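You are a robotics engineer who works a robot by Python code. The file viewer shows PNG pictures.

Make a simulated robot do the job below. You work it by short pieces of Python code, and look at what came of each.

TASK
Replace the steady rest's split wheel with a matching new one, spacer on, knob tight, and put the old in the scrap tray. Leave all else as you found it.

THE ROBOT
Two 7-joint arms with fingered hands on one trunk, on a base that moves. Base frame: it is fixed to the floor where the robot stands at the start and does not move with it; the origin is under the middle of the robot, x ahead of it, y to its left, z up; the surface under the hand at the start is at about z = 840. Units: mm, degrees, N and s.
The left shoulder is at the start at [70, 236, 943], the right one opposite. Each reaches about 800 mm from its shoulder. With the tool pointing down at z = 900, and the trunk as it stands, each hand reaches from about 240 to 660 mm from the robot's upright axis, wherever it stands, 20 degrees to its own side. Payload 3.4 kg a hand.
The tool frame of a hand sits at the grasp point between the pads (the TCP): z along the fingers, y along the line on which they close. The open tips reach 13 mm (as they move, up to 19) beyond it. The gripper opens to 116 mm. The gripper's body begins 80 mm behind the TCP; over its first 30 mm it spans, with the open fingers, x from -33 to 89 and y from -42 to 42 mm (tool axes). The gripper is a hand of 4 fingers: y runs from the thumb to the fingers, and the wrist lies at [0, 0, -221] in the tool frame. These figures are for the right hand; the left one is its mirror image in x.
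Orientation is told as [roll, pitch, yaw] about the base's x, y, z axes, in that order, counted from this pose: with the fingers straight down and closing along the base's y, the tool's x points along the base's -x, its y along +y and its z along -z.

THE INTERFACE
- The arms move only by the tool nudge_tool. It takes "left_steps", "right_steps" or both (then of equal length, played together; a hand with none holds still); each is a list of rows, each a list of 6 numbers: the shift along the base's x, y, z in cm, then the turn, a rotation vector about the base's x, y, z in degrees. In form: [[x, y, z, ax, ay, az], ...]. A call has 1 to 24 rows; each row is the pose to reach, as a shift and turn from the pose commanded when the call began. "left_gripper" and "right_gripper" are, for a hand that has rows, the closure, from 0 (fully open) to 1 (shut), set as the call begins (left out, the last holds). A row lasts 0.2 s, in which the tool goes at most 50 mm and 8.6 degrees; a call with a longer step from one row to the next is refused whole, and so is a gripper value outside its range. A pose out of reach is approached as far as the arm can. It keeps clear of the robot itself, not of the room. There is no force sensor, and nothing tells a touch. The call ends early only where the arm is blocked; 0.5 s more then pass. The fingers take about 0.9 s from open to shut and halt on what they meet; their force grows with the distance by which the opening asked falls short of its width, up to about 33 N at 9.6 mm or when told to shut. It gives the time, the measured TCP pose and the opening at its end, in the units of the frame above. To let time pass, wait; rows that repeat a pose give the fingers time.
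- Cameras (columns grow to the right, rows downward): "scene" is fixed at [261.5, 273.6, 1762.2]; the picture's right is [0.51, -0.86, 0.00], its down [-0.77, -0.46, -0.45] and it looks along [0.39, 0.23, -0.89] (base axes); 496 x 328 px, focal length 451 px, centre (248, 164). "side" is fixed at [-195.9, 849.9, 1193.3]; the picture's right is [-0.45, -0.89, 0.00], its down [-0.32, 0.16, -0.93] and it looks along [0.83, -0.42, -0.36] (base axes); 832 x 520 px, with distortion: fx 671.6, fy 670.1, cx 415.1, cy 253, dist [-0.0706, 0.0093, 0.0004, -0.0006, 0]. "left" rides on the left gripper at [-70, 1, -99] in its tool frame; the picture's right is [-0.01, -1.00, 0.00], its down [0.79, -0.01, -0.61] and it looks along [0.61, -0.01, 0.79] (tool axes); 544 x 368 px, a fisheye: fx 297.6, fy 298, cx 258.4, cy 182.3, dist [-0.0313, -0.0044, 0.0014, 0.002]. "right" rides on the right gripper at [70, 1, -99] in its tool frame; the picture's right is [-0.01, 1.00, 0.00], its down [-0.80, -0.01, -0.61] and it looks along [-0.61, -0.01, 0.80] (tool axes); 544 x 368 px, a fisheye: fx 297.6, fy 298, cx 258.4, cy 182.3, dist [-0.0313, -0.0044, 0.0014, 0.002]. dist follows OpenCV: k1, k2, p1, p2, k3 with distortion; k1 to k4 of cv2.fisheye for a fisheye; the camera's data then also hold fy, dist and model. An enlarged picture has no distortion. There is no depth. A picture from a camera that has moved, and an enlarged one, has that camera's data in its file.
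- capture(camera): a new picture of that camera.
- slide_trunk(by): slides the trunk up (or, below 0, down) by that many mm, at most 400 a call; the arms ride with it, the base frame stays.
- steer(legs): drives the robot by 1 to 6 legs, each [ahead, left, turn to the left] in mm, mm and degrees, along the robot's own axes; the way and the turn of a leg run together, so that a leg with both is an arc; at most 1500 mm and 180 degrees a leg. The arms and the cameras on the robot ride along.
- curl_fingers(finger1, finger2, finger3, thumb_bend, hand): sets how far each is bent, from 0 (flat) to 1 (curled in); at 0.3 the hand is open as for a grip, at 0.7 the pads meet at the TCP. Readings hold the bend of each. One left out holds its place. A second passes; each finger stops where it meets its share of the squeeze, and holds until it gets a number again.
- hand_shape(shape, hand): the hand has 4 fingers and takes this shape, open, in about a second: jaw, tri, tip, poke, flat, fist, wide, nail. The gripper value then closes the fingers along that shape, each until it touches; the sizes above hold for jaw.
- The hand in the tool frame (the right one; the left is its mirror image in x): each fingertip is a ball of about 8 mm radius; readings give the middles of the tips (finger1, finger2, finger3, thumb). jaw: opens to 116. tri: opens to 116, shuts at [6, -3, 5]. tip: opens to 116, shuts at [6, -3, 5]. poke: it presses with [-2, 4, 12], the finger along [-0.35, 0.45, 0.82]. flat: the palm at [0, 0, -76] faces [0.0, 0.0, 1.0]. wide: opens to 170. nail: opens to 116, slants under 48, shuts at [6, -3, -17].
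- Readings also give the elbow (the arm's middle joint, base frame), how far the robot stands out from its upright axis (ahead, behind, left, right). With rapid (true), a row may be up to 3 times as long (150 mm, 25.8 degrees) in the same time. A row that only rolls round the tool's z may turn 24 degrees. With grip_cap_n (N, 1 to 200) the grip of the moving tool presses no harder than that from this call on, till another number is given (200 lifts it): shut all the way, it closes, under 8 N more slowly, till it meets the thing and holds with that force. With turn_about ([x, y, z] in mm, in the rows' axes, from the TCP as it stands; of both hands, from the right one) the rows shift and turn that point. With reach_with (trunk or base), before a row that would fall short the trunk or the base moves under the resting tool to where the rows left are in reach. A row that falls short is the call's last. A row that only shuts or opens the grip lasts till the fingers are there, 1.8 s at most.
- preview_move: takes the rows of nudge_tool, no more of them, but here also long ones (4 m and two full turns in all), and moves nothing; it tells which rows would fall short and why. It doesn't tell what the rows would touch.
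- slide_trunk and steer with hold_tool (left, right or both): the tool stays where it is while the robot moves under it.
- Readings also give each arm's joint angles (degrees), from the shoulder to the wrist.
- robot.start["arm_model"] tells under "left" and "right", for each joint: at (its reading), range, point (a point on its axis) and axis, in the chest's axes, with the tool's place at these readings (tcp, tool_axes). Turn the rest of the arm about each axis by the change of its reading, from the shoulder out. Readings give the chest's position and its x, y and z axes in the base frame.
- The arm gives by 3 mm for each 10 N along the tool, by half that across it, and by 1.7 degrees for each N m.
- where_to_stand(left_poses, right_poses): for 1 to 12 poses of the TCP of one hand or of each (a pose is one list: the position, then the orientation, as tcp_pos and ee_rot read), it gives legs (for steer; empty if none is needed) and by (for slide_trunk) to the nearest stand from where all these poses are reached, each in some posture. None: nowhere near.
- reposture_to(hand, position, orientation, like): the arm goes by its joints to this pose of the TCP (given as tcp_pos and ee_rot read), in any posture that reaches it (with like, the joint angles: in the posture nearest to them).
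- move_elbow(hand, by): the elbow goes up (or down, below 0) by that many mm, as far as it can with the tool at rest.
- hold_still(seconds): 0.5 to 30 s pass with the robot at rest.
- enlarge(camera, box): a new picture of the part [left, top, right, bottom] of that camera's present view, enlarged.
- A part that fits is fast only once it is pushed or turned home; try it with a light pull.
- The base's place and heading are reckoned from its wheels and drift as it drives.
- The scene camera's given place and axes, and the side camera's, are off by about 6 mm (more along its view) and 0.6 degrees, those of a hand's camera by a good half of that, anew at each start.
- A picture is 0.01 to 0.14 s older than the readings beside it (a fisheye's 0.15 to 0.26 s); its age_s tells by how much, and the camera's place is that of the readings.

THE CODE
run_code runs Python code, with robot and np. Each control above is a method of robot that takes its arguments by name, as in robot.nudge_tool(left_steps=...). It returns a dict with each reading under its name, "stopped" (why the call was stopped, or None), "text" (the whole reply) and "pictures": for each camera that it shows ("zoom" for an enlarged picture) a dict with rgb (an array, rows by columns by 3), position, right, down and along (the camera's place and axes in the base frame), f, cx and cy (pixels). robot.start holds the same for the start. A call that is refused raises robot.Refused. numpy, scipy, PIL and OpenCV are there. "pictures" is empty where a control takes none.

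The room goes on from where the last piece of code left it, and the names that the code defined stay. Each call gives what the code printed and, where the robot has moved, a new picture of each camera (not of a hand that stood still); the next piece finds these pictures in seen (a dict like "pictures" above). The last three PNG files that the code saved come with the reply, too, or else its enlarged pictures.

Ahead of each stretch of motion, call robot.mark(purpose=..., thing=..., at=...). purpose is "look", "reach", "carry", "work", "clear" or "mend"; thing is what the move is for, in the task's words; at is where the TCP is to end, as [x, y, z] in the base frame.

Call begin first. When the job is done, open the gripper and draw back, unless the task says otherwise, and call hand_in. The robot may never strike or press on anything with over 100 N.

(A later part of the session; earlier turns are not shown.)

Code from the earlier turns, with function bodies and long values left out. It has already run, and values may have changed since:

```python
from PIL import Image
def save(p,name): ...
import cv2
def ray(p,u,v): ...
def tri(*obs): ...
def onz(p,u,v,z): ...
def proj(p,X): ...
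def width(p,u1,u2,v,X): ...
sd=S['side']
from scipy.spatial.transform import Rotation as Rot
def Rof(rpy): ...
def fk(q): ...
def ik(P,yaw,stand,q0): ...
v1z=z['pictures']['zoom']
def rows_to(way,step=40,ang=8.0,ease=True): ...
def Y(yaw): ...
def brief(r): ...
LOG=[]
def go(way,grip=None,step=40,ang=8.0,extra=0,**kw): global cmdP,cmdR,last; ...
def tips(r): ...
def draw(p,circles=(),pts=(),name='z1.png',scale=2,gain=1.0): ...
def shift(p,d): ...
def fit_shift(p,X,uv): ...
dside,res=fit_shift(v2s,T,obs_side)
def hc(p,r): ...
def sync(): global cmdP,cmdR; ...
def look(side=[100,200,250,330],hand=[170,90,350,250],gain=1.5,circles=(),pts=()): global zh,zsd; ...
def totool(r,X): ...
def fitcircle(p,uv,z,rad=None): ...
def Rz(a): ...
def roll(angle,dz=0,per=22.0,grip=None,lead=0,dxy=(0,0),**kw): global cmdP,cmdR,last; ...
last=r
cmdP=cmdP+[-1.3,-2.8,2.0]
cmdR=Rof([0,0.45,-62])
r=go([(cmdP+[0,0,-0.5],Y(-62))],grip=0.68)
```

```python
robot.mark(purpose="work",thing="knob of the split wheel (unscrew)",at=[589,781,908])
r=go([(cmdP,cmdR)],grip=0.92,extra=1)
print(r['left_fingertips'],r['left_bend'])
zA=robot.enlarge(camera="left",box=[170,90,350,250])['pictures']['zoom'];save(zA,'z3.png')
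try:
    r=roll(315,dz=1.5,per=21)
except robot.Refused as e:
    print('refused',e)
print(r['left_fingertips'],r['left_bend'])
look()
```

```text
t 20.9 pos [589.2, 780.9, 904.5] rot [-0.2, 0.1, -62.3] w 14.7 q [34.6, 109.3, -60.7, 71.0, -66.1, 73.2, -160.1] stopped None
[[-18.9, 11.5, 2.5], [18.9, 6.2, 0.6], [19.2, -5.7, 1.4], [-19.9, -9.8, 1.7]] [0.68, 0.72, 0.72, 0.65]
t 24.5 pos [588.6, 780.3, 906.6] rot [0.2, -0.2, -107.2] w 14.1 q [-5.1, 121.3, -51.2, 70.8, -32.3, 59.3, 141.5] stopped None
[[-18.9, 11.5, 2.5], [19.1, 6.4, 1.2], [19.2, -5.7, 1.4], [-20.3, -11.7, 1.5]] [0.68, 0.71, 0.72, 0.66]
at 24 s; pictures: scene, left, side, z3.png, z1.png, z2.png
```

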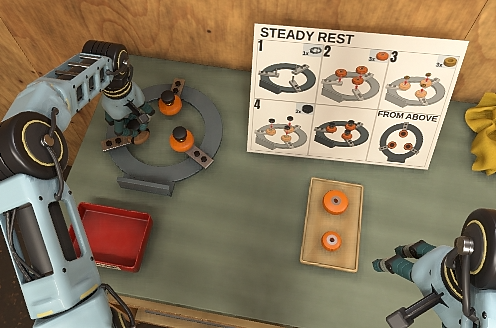

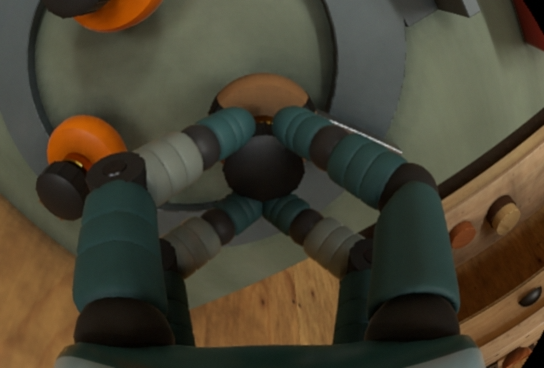

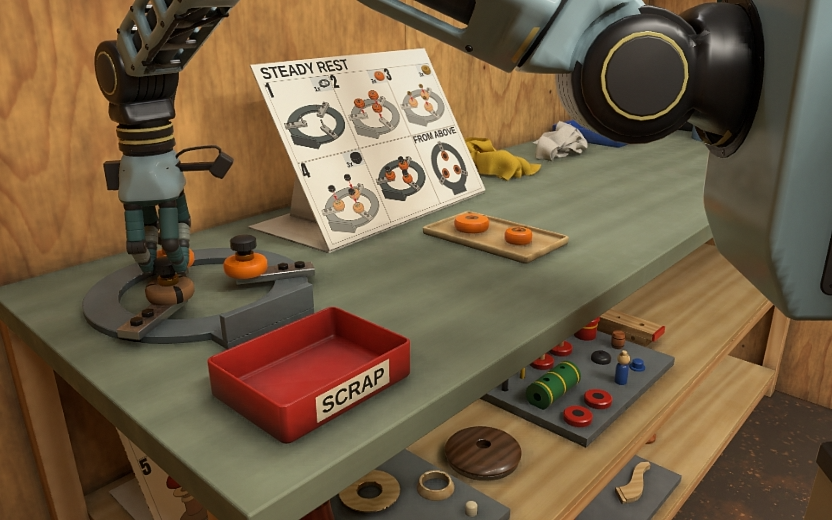

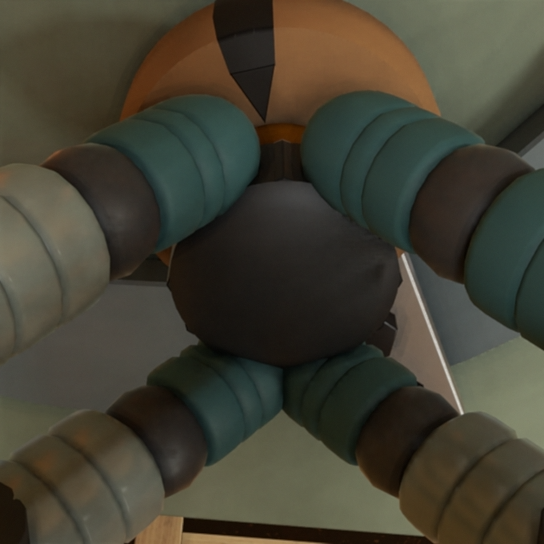

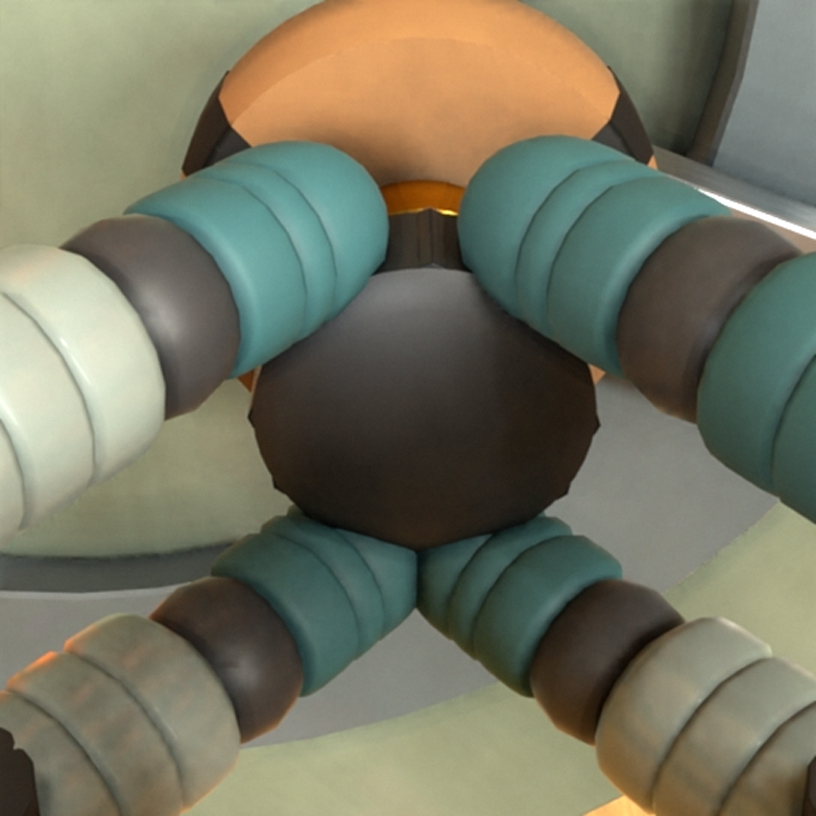

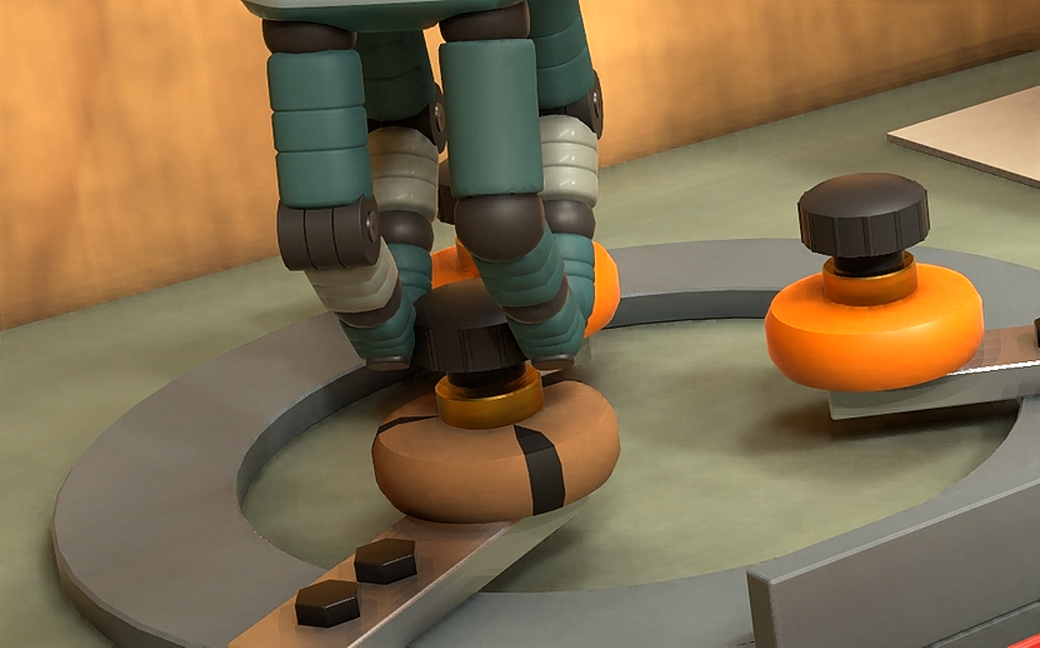

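```python
KB=[135,245,205,310]
def kz(): return robot.enlarge(camera="side",box=KB)['pictures']['zoom']
kA=kz()
r=roll(10,dz=2.5,per=5)
print(r['left_fingertips'])
kB=kz()
Image.fromarray(np.clip(np.hstack([kA['rgb'][:,150:700],kB['rgb'][:,150:700]])*1.6,0,255).astype(np.uint8)).save('z1.png');print(kA['f']/((np.array([589,781,890])-kA['position'])@kA['along']))
```

```text
t 25.4 pos [588.3, 780.4, 906.9] rot [-0.3, -0.1, -97.1] w 14.0 q [-5.7, 121.4, -51.1, 70.8, -32.1, 59.3, 151.7] stopped None
[[-18.9, 11.5, 2.5], [19.1, 6.4, 1.2], [19.2, -5.7, 1.4], [-19.0, -11.4, 2.5]]
6.670126289366679
at 25 s; pictures: scene, left, side, z1.png
```

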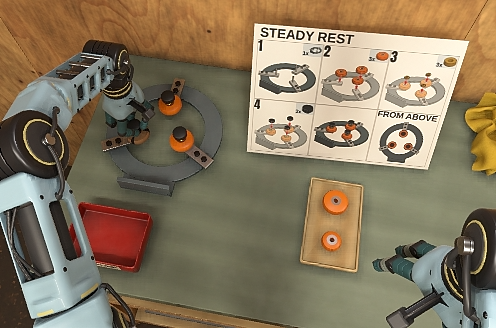

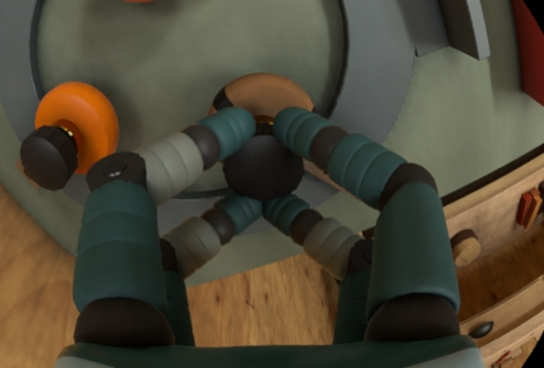

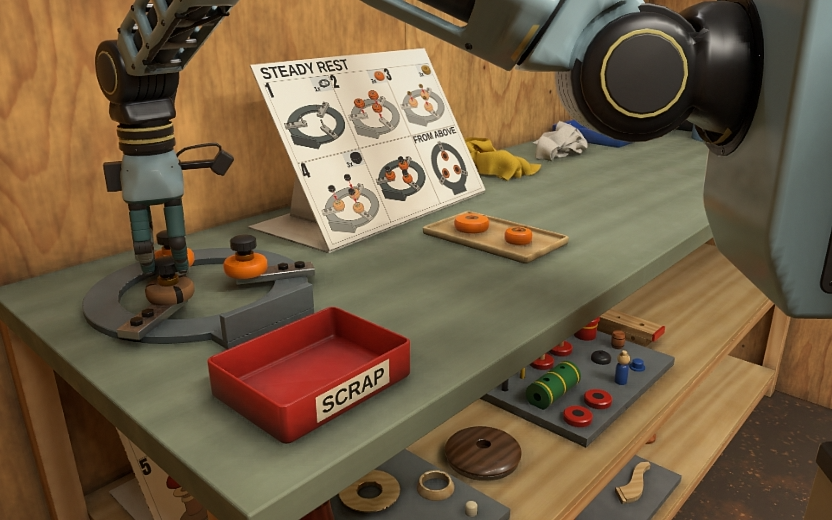

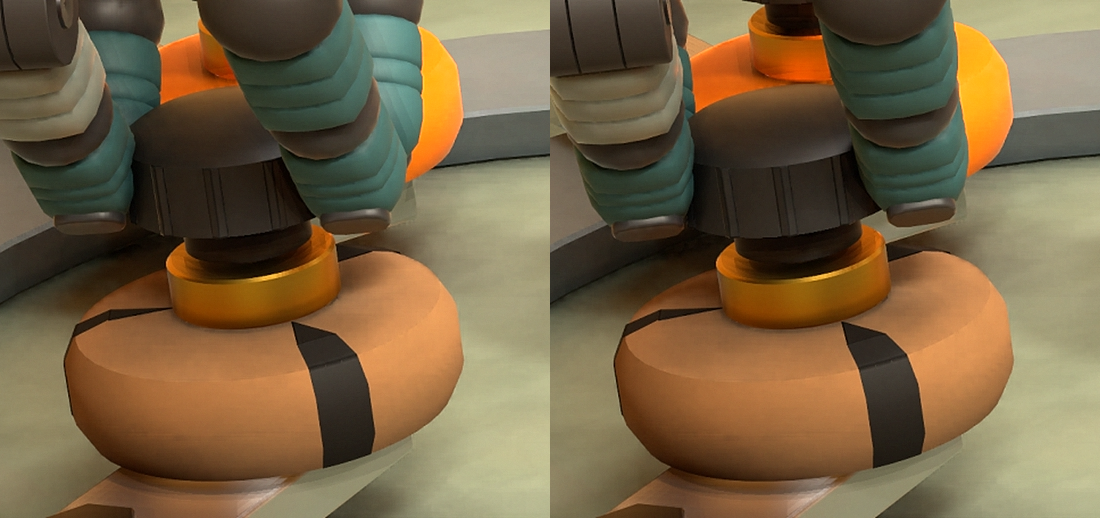

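```python
r=roll(-325,dz=-2.7,per=23,grip=0.68,lead=2)
r=go([(cmdP,cmdR)],grip=0.92)
print(r['left_fingertips'])
kA=kz()
r=roll(325,dz=3.8,per=22)
print(r['left_fingertips'])
kB=kz()
Image.fromarray(np.clip(np.hstack([kA['rgb'][:,150:700],kB['rgb'][:,150:700]])*1.6,0,255).astype(np.uint8)).save('z1.png');print(cmdP)
```

```text
t 30.4 pos [591.1, 782.0, 905.8] rot [-0.2, 0.0, -62.6] w 37.4 q [34.3, 108.7, -60.1, 70.1, -66.5, 73.7, -160.7] stopped None
t 31.8 pos [590.4, 781.8, 905.5] rot [-0.4, 0.1, -62.4] w 13.3 q [34.3, 108.6, -60.2, 70.1, -66.4, 73.6, -160.5] stopped None
[[-18.5, 10.7, 3.3], [18.9, 8.3, 1.3], [19.1, -10.0, 2.4], [-19.3, -11.9, 4.1]]
t 35.4 pos [589.3, 780.8, 906.9] rot [0.1, -0.4, -97.2] w 11.6 q [-5.8, 122.1, -51.6, 71.1, -30.8, 59.0, 150.8] stopped None
[[-18.7, 12.1, 3.9], [18.9, 8.3, 1.3], [18.7, -9.1, 3.1], [-19.1, -10.7, 3.7]]
[588.5 781.2 910.6]
at 35 s; pictures: scene, side, z1.png
```

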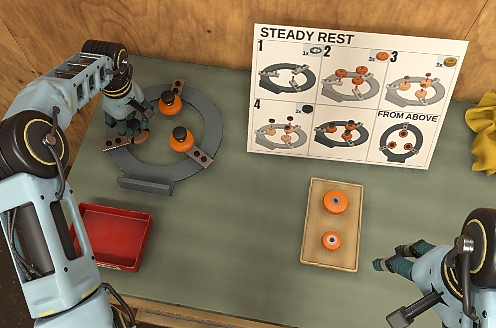

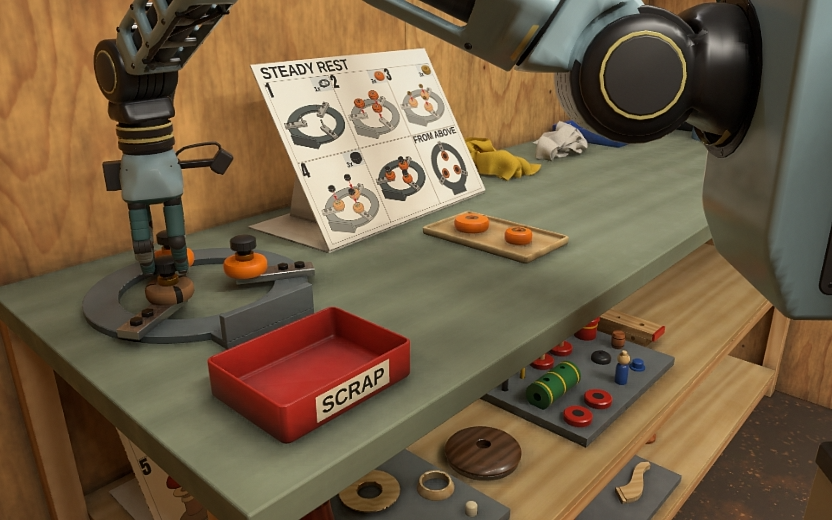

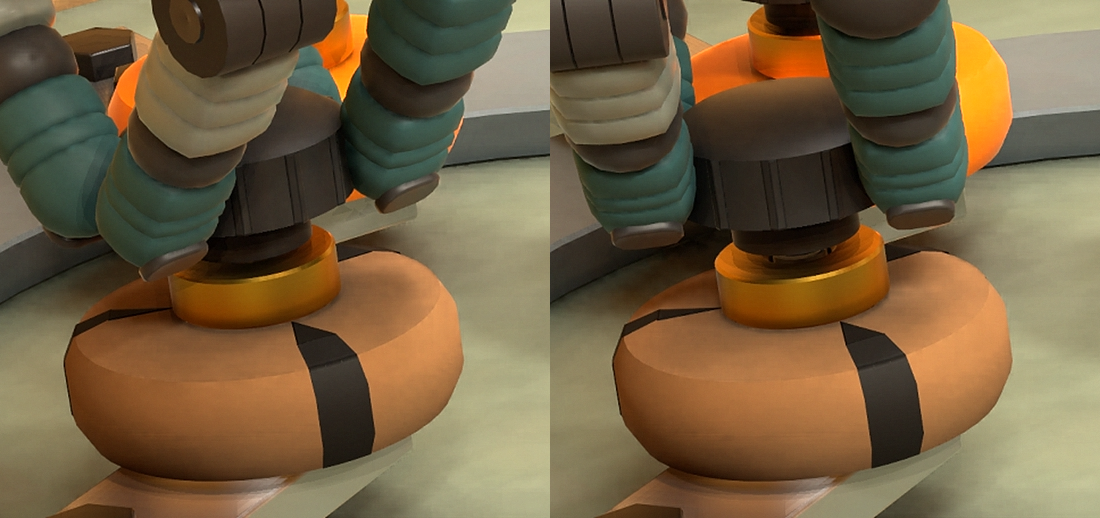

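```python
def pair(a,b,name='z1.png'): Image.fromarray(np.clip(np.hstack([a['rgb'][:,150:700],b['rgb'][:,150:700]])*1.6,0,255).astype(np.uint8)).save(name)
kA=kB
r=roll(-325,dz=-2.4,per=23,grip=0.68,lead=2)
r=go([(cmdP,cmdR)],grip=0.92)
print(r['left_fingertips'])
r=roll(325,dz=3.6,per=22)
print(r['left_fingertips'])
kB=kz();pair(kA,kB);print(cmdP)
```

```text
t 40.2 pos [588.9, 781.9, 907.5] rot [0.0, 0.1, -62.3] w 37.2 q [34.4, 109.3, -60.1, 70.8, -66.3, 73.6, -160.3] stopped None
t 42.2 pos [588.9, 781.6, 906.8] rot [-0.2, 0.1, -62.0] w 14.5 q [34.4, 109.4, -60.2, 70.8, -66.1, 73.5, -160.1] stopped None
[[-18.8, 12.5, 3.4], [19.5, 8.5, 2.2], [18.9, -7.9, 2.1], [-19.2, -12.4, 2.9]]
t 45.8 pos [590.0, 780.8, 909.1] rot [-0.3, -0.5, -97.1] w 14.0 q [-5.8, 121.7, -51.1, 70.5, -31.3, 59.7, 151.1] stopped None
[[-18.8, 12.5, 3.4], [19.2, 6.9, 2.0], [18.9, -6.3, 2.4], [-19.5, -11.1, 3.9]]
[588.5 781.2 911.8]
at 46 s; pictures: scene, side, z1.png
```

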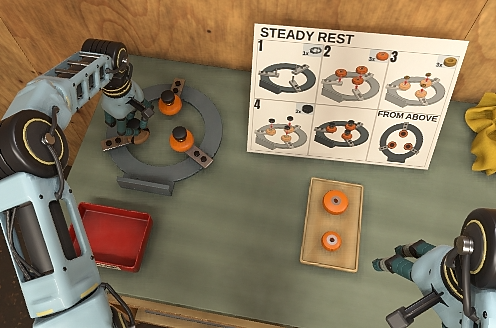

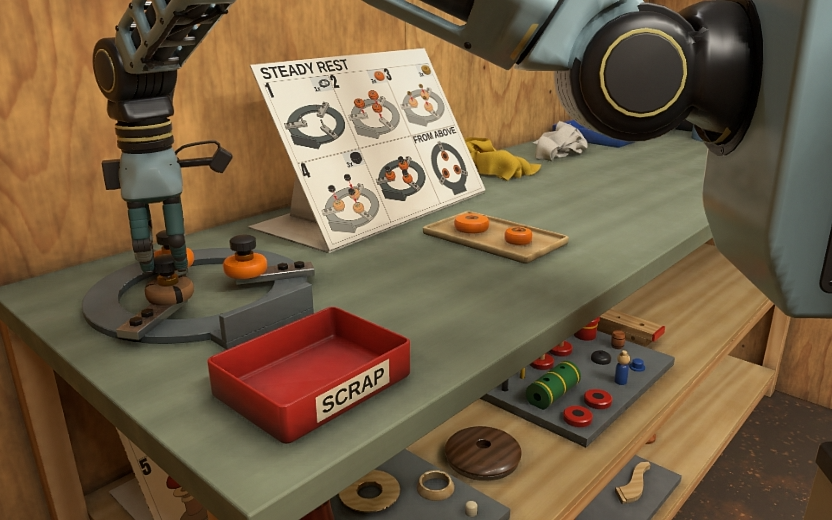

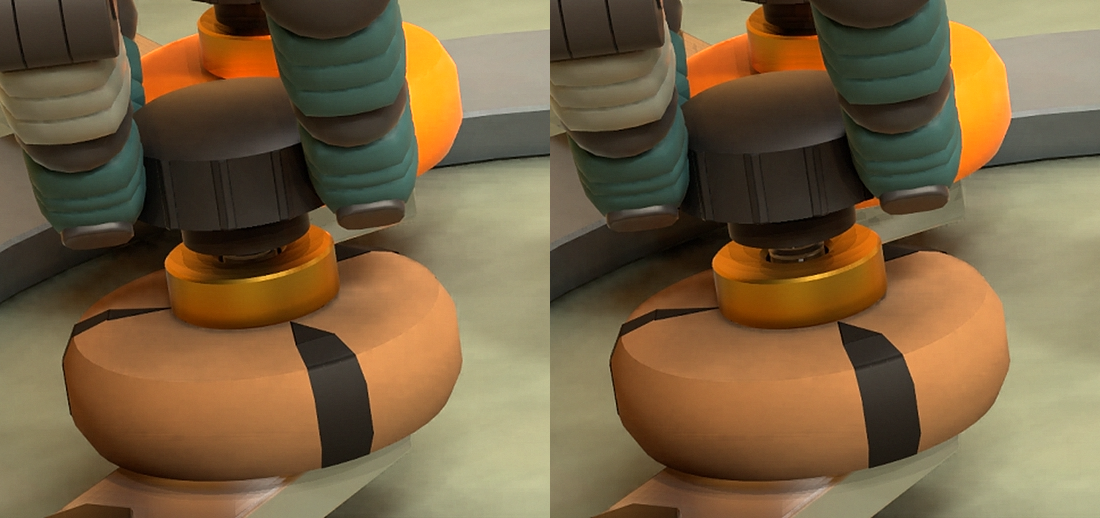

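```python
kA=kB
r=roll(-325,dz=-2.5,per=23,grip=0.68,lead=2)
r=go([(cmdP,cmdR)],grip=0.92)
print(r['left_fingertips'])
r=roll(325,dz=3.6,per=22)
print(r['left_fingertips'])
kB=kz();pair(kA,kB);print(cmdP)
```

```text
t 51.4 pos [588.5, 782.1, 907.8] rot [-0.3, 0.1, -62.0] w 37.6 q [36.3, 108.6, -60.9, 70.2, -67.5, 74.4, -160.0] stopped None
t 52.8 pos [589.7, 781.1, 906.0] rot [-0.3, 0.0, -62.0] w 14.1 q [36.4, 108.7, -61.1, 70.5, -67.3, 74.1, -159.9] stopped None
[[-19.3, 10.7, 3.3], [18.4, 8.0, 2.3], [19.8, -9.1, 1.8], [-18.4, -12.0, 3.6]]
t 56.4 pos [591.3, 780.6, 909.2] rot [-0.1, -0.4, -97.2] w 13.5 q [-4.8, 121.2, -50.9, 70.4, -32.7, 60.0, 151.7] stopped None
[[-18.4, 10.6, 2.8], [18.6, 6.7, 2.0], [18.9, -7.8, 1.7], [-18.4, -12.0, 3.6]]
[588.5 781.2 912.9]
at 56 s; pictures: scene, side, z1.png
```

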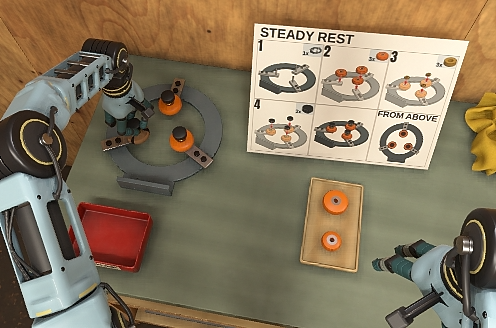

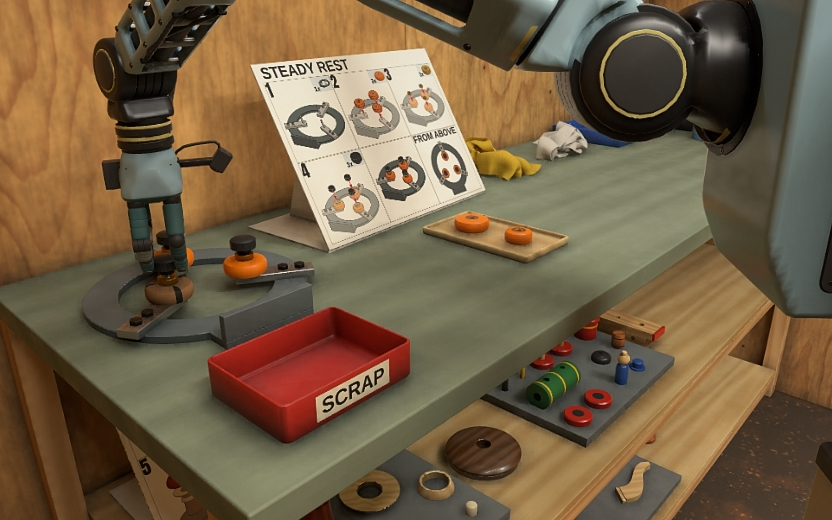

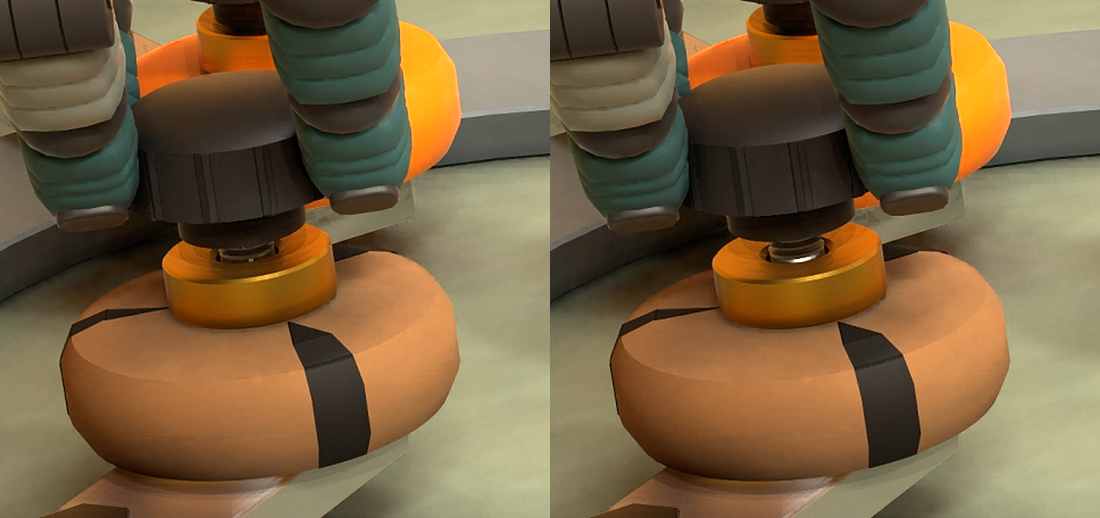

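```python
kA=kB
r=roll(-325,dz=-2.0,per=23,grip=0.68,lead=2)
r=go([(cmdP,cmdR)],grip=0.92)
print(r['left_fingertips'])
r=roll(325,dz=3.8,per=22)
print(r['left_fingertips'])
kB=kz();pair(kA,kB);print(cmdP)
```

```text
t 61.2 pos [588.0, 782.3, 910.6] rot [-0.2, 0.0, -62.5] w 37.9 q [37.1, 108.9, -61.2, 70.5, -67.6, 74.7, -160.4] stopped None
t 63.2 pos [588.7, 781.1, 910.1] rot [-0.2, 0.0, -62.3] w 13.9 q [37.1, 109.0, -61.4, 70.8, -67.5, 74.5, -160.1] stopped None
[[-19.4, 11.1, 2.1], [19.4, 7.0, 2.0], [19.0, -7.8, 2.1], [-19.5, -12.1, 3.1]]
t 67.6 pos [588.5, 780.6, 913.0] rot [-0.3, 0.1, -97.4] w 14.7 q [-4.3, 121.8, -51.1, 71.0, -33.3, 60.2, 152.0] stopped None
[[-19.4, 11.1, 2.1], [19.3, 7.1, 1.1], [18.6, -7.3, 2.1], [-19.5, -12.1, 3.1]]
[588.5 781.2 914.7]
at 68 s; pictures: scene, left, side, z1.png
```

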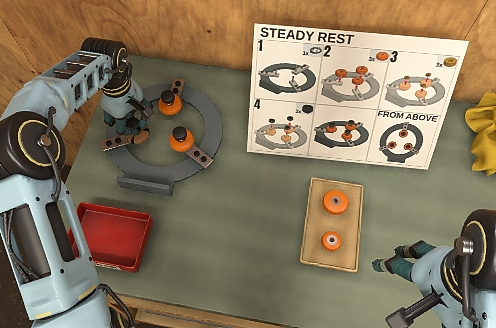

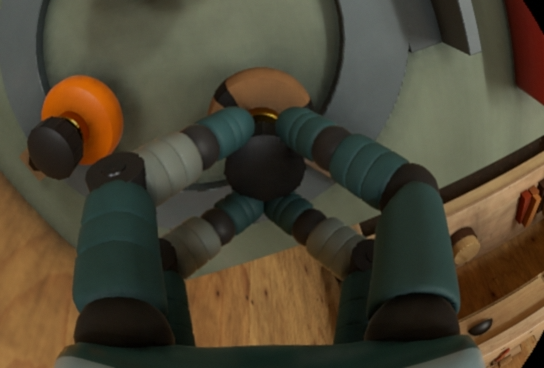

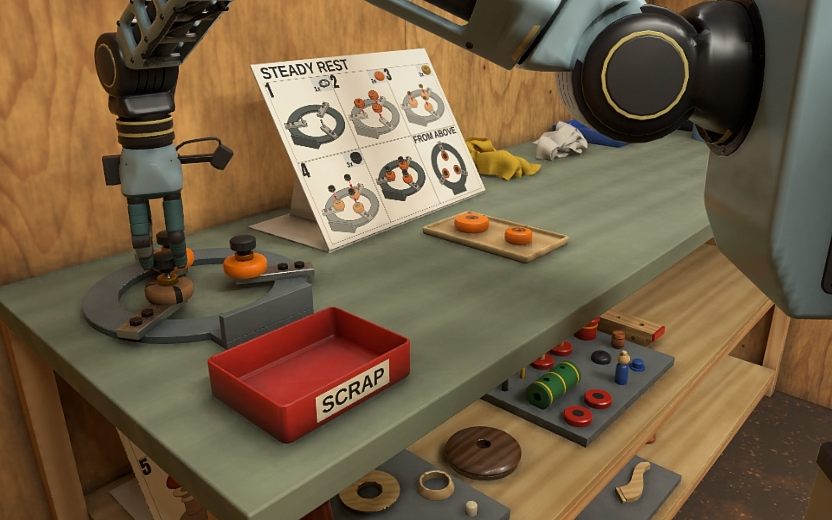

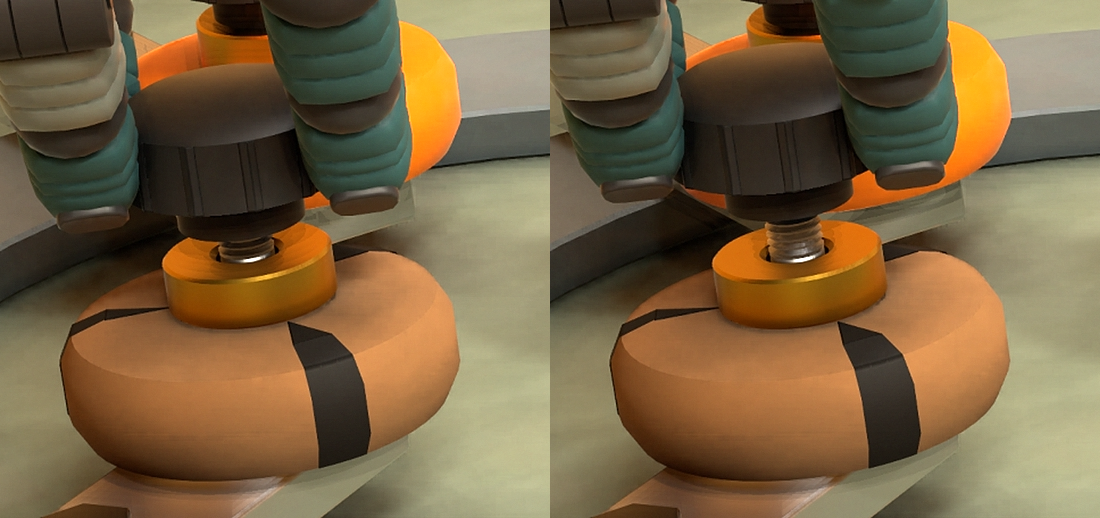

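```python
refK=robot.enlarge(camera="left",box=[170,50,350,250])['pictures']['zoom'];refK_state=(cmdP.copy(),cmdR.copy(),last);save(refK,'z3.png')
print('table',tri((v1z,463,77),(shift(sd,dside),331,250)))
def path(way,n_list):
    """way: list of (P,yaw) with unwrapped yaw; n rows each"""
    out=[];P0=cmdP.copy();y0=cmdYaw
    for (P,y),n in zip(way,n_list):
        P=np.array(P,float)
        for i in range(1,n+1): out.append((P0+(P-P0)*i/n,y0+(y-y0)*i/n))
        P0=P;y0=y
    return out
def smooth(pts):
    A=np.array([[*cmdP,cmdYaw]]+[[*p,y] for p,y in pts]);B=A.copy();B[1:-1]=.25*A[:-2]+.5*A[1:-1]+.25*A[2:]
    return [(b[:3],b[3]) for b in B[1:]]
def run(pts,grip=None,preview=False,**kw):
    global cmdP,cmdR,cmdYaw,last
    rows=[[float(x) for x in list((P-cmdP)/10)+list(np.degrees(Rot.from_matrix(Y(y)@cmdR.T).as_rotvec()))] for P,y in pts]
    if preview: print(robot.preview_move(left_steps=rows)['text']);return
    a=dict(left_steps=rows,**kw)
    if grip is not None:a['left_gripper']=grip
    r=robot.nudge_tool(**a);last=r
    if r['stopped']: print('STOPPED',r['text'])
    cmdP=np.array(pts[-1][0],float);cmdYaw=pts[-1][1];cmdR=Y(cmdYaw);LOG.append((cmdP.copy(),r));brief(r);return r
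cmdYaw=263.0
KP=np.array([548.,552])
pts=smooth(path([([588.5,781.2,930],263),([588.5,781.2,955],260),([555,590,945],212),([*KP,915],205),([*KP,872],205)],[3,2,7,2,3]))
run(pts,preview=True)
robot.mark(purpose="carry",thing="knob (set aside on the bench)",at=[548,552,860])
r=run(pts)
print(r['left_fingertips'])
u=proj(shift(sd,dside),[*KP,860])[0];print(u)
look(side=[int(u[0]-50),int(u[1]-45),int(u[0]+50),int(u[1]+35)],circles=[([*KP,840],9)])
```

```text
table (array([692.9, 538.2, 843.5]), [0.1, 0.1])
every row is in reach
left fingertips at the last pose, as now bent (base frame): [[536.0, 534.0, 869.0], [569.0, 554.0, 871.0], [563.0, 567.0, 870.0], [526.0, 555.0, 869.0]]
t 71.6 pos [549.3, 552.4, 871.8] rot [0.0, -0.3, -155.1] w 13.8 q [-10.1, 132.0, -31.3, 112.5, -52.6, 42.2, 140.8] stopped None
[[-19.3, 10.9, 2.6], [19.1, 6.7, 2.0], [18.2, -8.3, 1.9], [-19.5, -12.1, 3.1]]
[359.31484248 275.23650803]
at 72 s; pictures: scene, left, side, z3.png, z1.png, z2.png
```

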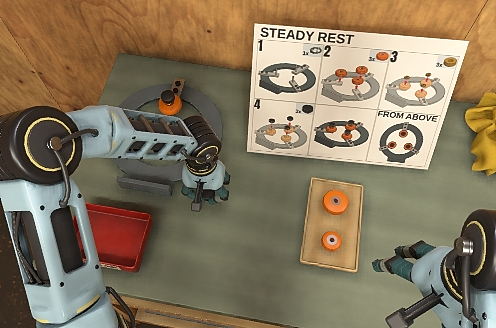

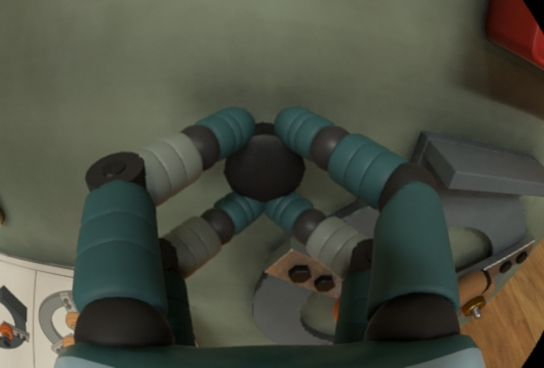

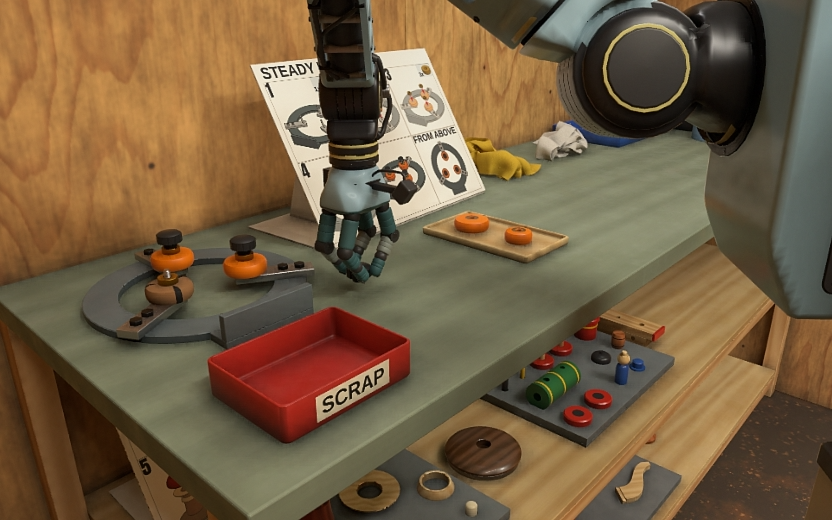

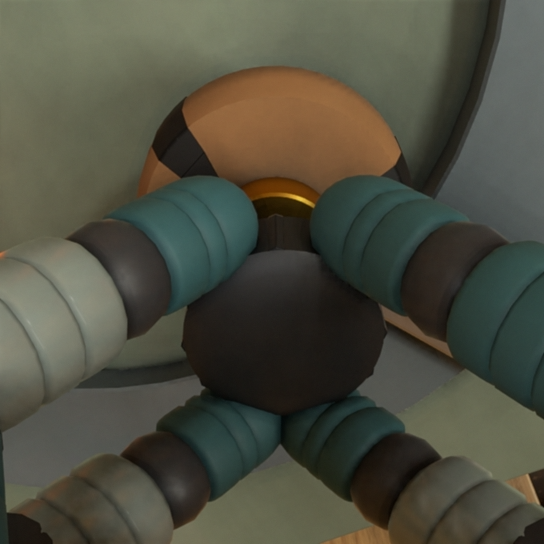

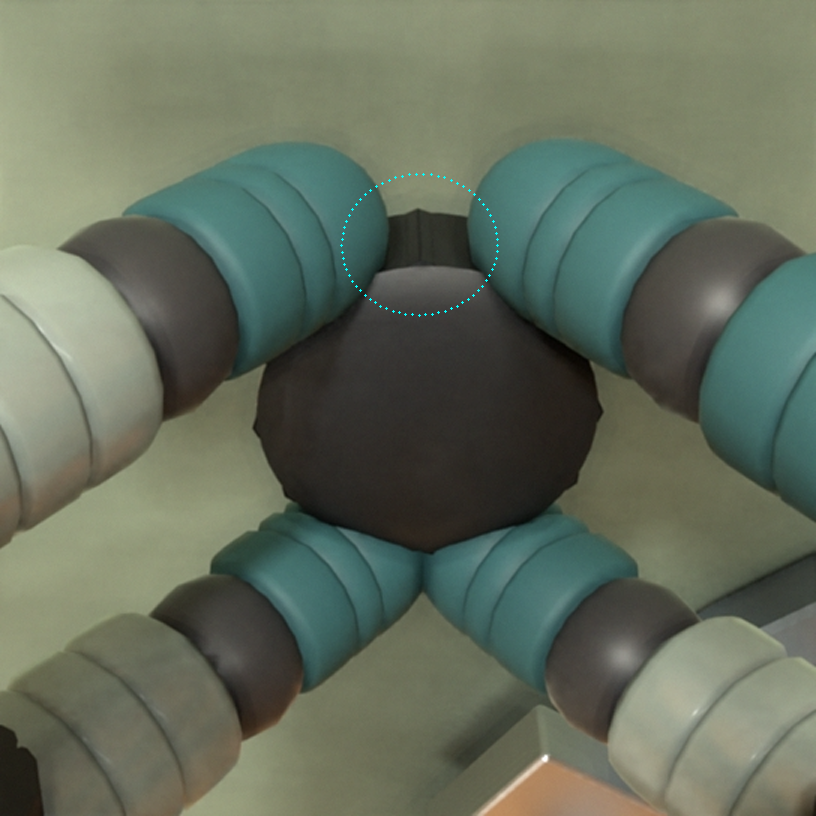

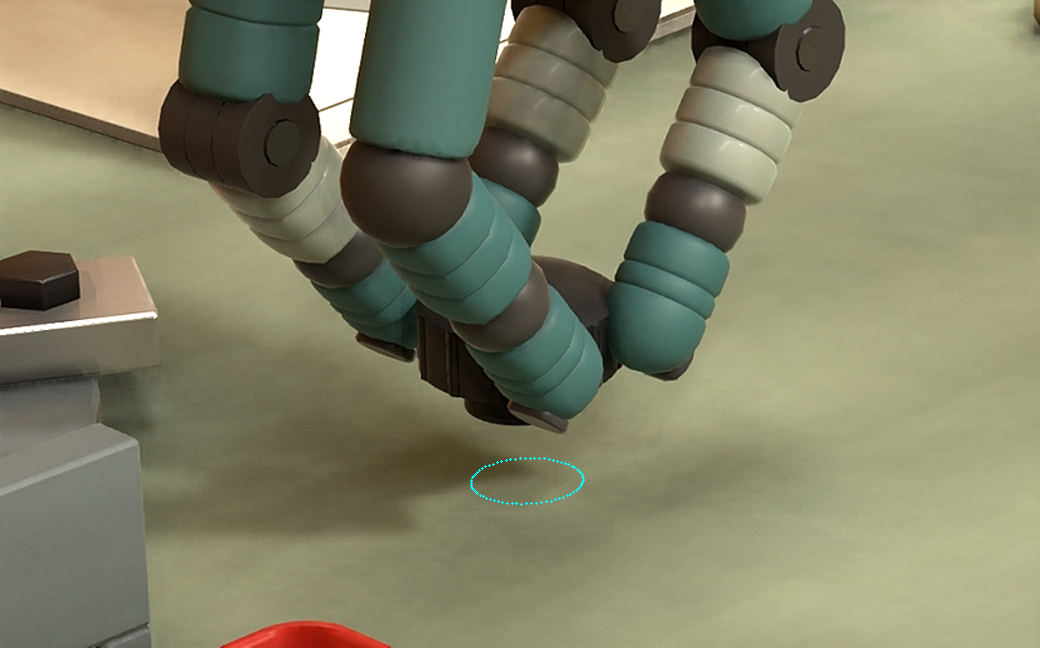

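```python
r=run(path([([*KP,864],205),([*KP,858.5],205)],[2,3]))
look(side=[int(u[0]-50),int(u[1]-45),int(u[0]+50),int(u[1]+35)],circles=[([*KP,840],9)])
kS=kz();draw(shift(kS,dside),[([589.3,781,z],rad) for z,rad in [(886,12),(879,12),(892,4)]],name='z3.png',scale=1.25,gain=1.5)
```

```text
t 73.2 pos [549.6, 550.6, 858.0] rot [0.1, -0.3, -155.1] w 13.8 q [-12.0, 130.2, -30.6, 112.1, -54.8, 40.9, 142.4] stopped None
at 73 s; pictures: scene, left, side, z1.png, z2.png, z3.png
```

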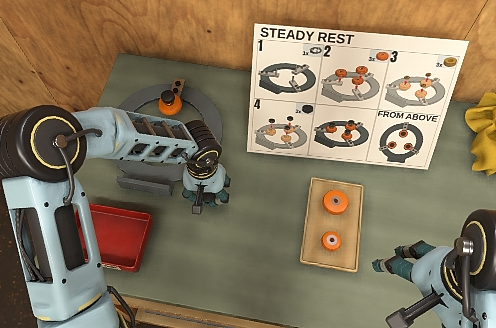

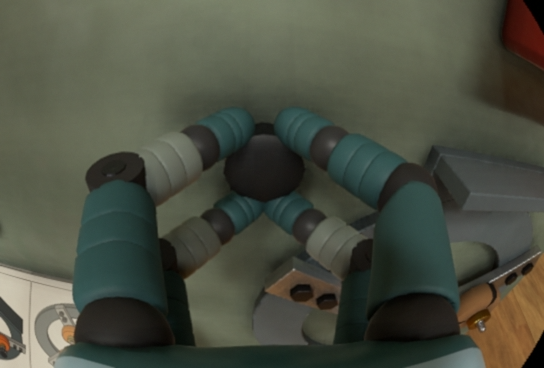

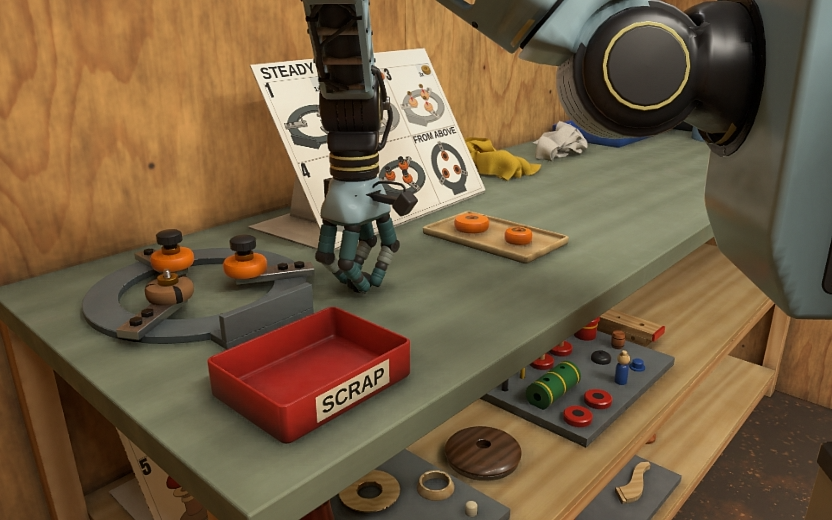

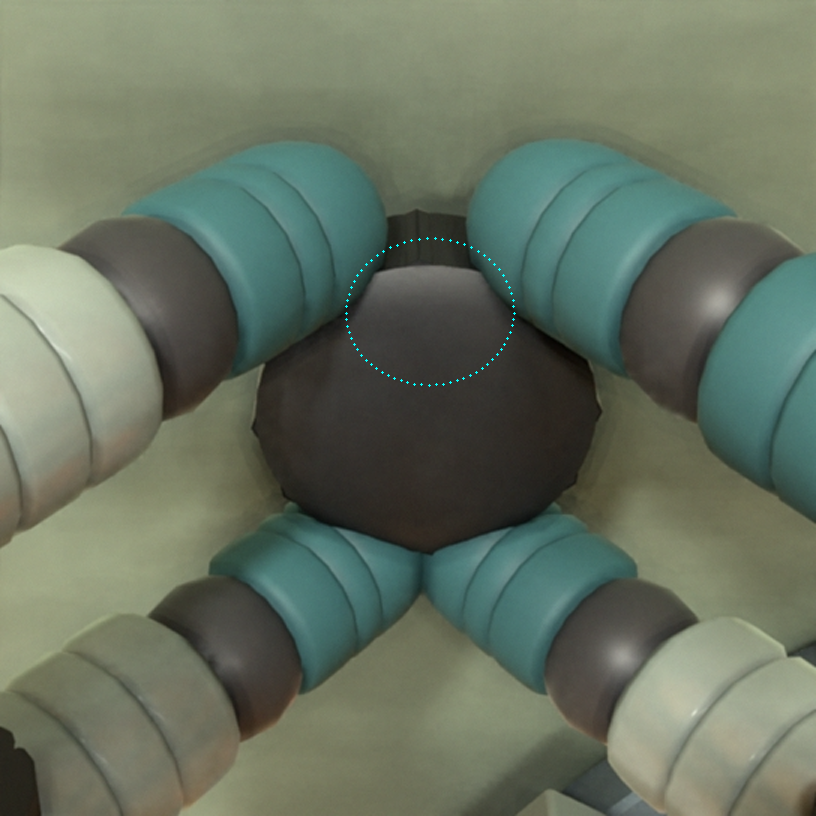

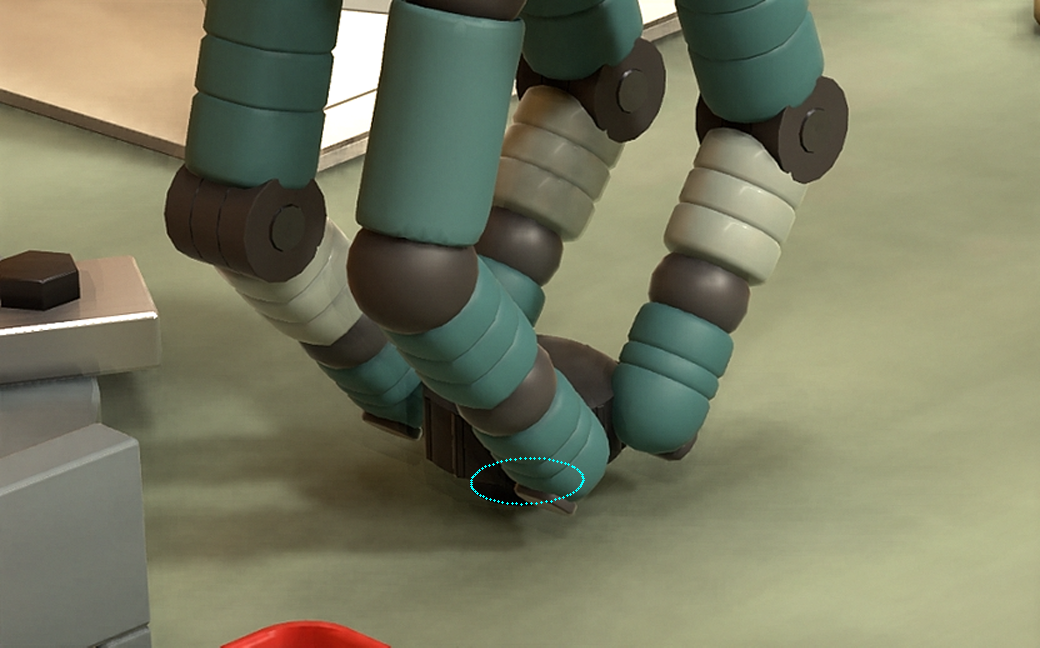

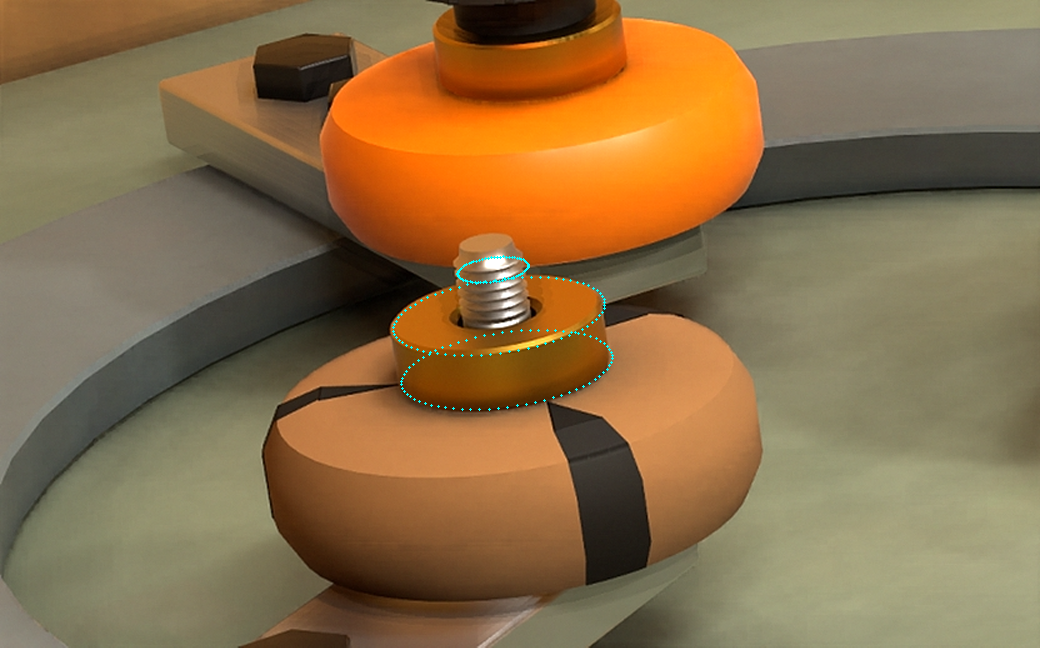

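```python
a0=zsd
r=run(path([([*KP,856],205)],[2]))
a1=robot.enlarge(camera="side",box=[int(u[0]-50),int(u[1]-45),int(u[0]+50),int(u[1]+35)])['pictures']['zoom']
def pair2(a,b,x0,x1,y0,y1,s=2,name='z1.png',gain=1.7):
    im=np.clip(np.hstack([a['rgb'][y0:y1,x0:x1],b['rgb'][y0:y1,x0:x1]])*gain,0,255).astype(np.uint8)
    Image.fromarray(cv2.resize(im,None,fx=s,fy=s,interpolation=cv2.INTER_CUBIC)).save(name)
pair2(a0,a1,270,590,200,460)
def tm(a,b,box,m=40):
    x0,y0,x1,y1=box;A=a['rgb'][y0:y1,x0:x1].astype(np.float32);B=b['rgb'][max(0,y0-m):y1+m,max(0,x0-m):x1+m].astype(np.float32)
    R=cv2.matchTemplate(B,A,cv2.TM_CCOEFF_NORMED);j,i=np.unravel_index(R.argmax(),R.shape);return i-min(m,x0),j-min(m,y0),round(float(R.max()),2)
print(tm(a0,a1,(335,330,375,400)),tm(a0,a1,(280,150,390,270)))
```

```text
t 74.4 pos [549.4, 551.8, 857.2] rot [0.0, -0.3, -155.1] w 15.4 q [-12.5, 130.1, -30.3, 111.9, -55.0, 40.7, 142.5] stopped None
(np.int64(2), np.int64(8), 0.88) (np.int64(0), np.int64(8), 0.99)
at 74 s; pictures: scene, side, z1.png
```

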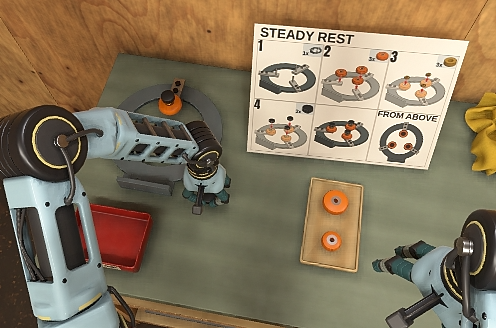

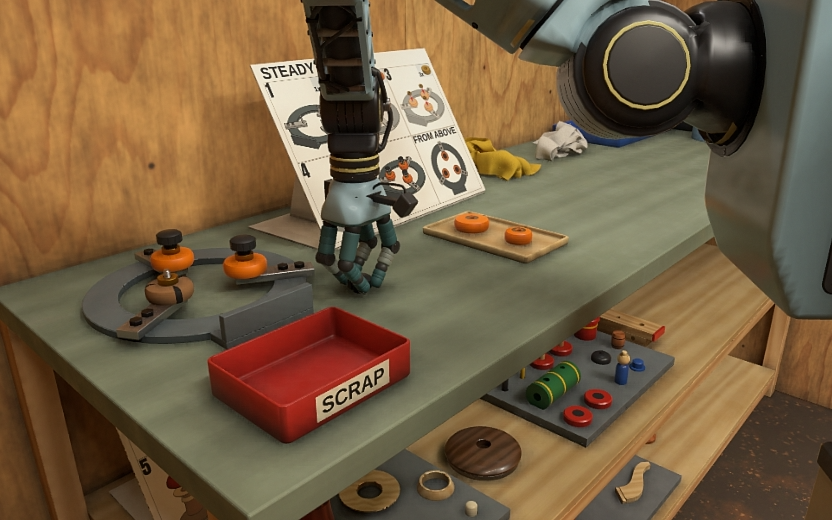

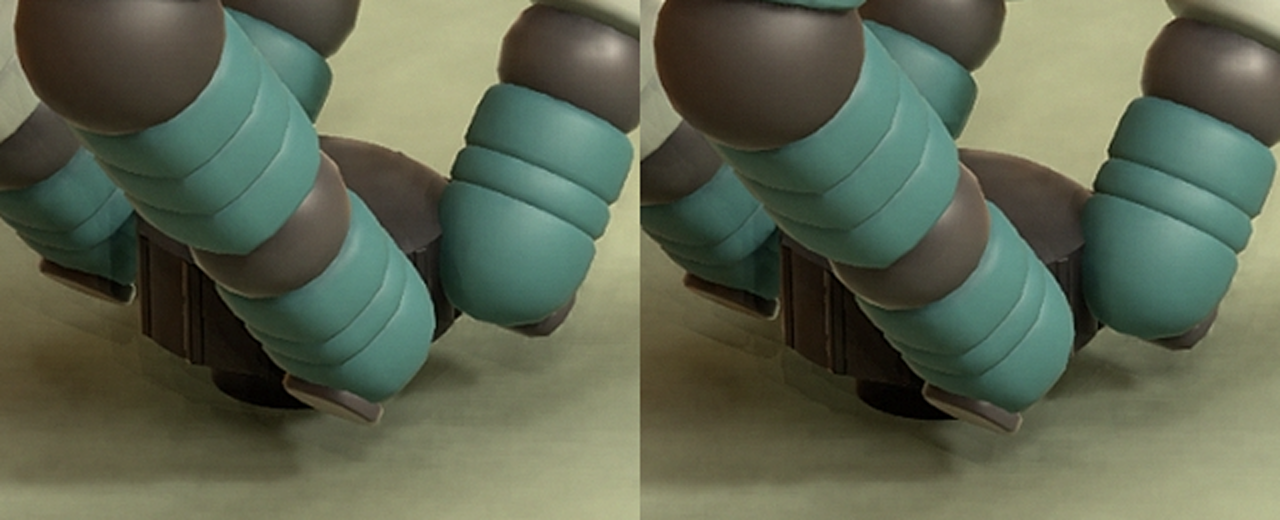

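```python
robot.mark(purpose="clear",thing="knob",at=[552,580,925])
r=run([(cmdP+[0,0,0.5],205)],grip=0.66)
r=run(smooth(path([([*KP,885],205),([553,575,935],202)],[2,2])))
robot.mark(purpose="reach",thing="spacer",at=[608,781,885])
r=robot.hand_shape(shape="nail",hand="left");last=r;brief(r);print(r['left_fingertips'],r['left_bend'])
look(side=[int(u[0]-50),int(u[1]-45),int(u[0]+50),int(u[1]+35)],hand=[170,0,350,170],circles=[([*KP,838.7],9),([*KP,857.2],16.6)])
zK_h,zK_s,zK_r=zh,zsd,last
```

```text
t 75.7 pos [549.4, 551.8, 856.9] rot [0.1, -0.3, -155.1] w 40.3 q [-12.5, 130.1, -30.4, 111.9, -55.0, 40.6, 142.6] stopped None
t 77.1 pos [550.9, 573.7, 936.6] rot [-0.1, -0.1, -158.5] w 39.8 q [2.6, 135.6, -35.7, 111.4, -48.4, 52.8, 131.2] stopped None
t 78.0 pos [550.8, 573.7, 936.4] rot [-0.2, -0.1, -158.5] w 115.8 q [2.5, 135.6, -35.6, 111.4, -48.4, 52.7, 131.3] stopped None
[[-19.4, 64.4, 5.9], [18.9, 65.8, 5.3], [19.0, -65.5, 4.3], [-18.2, -66.2, 4.5]] [0.31, 0.31, 0.31, 0.26]
at 78 s; pictures: scene, left, side, z1.png, z2.png
```

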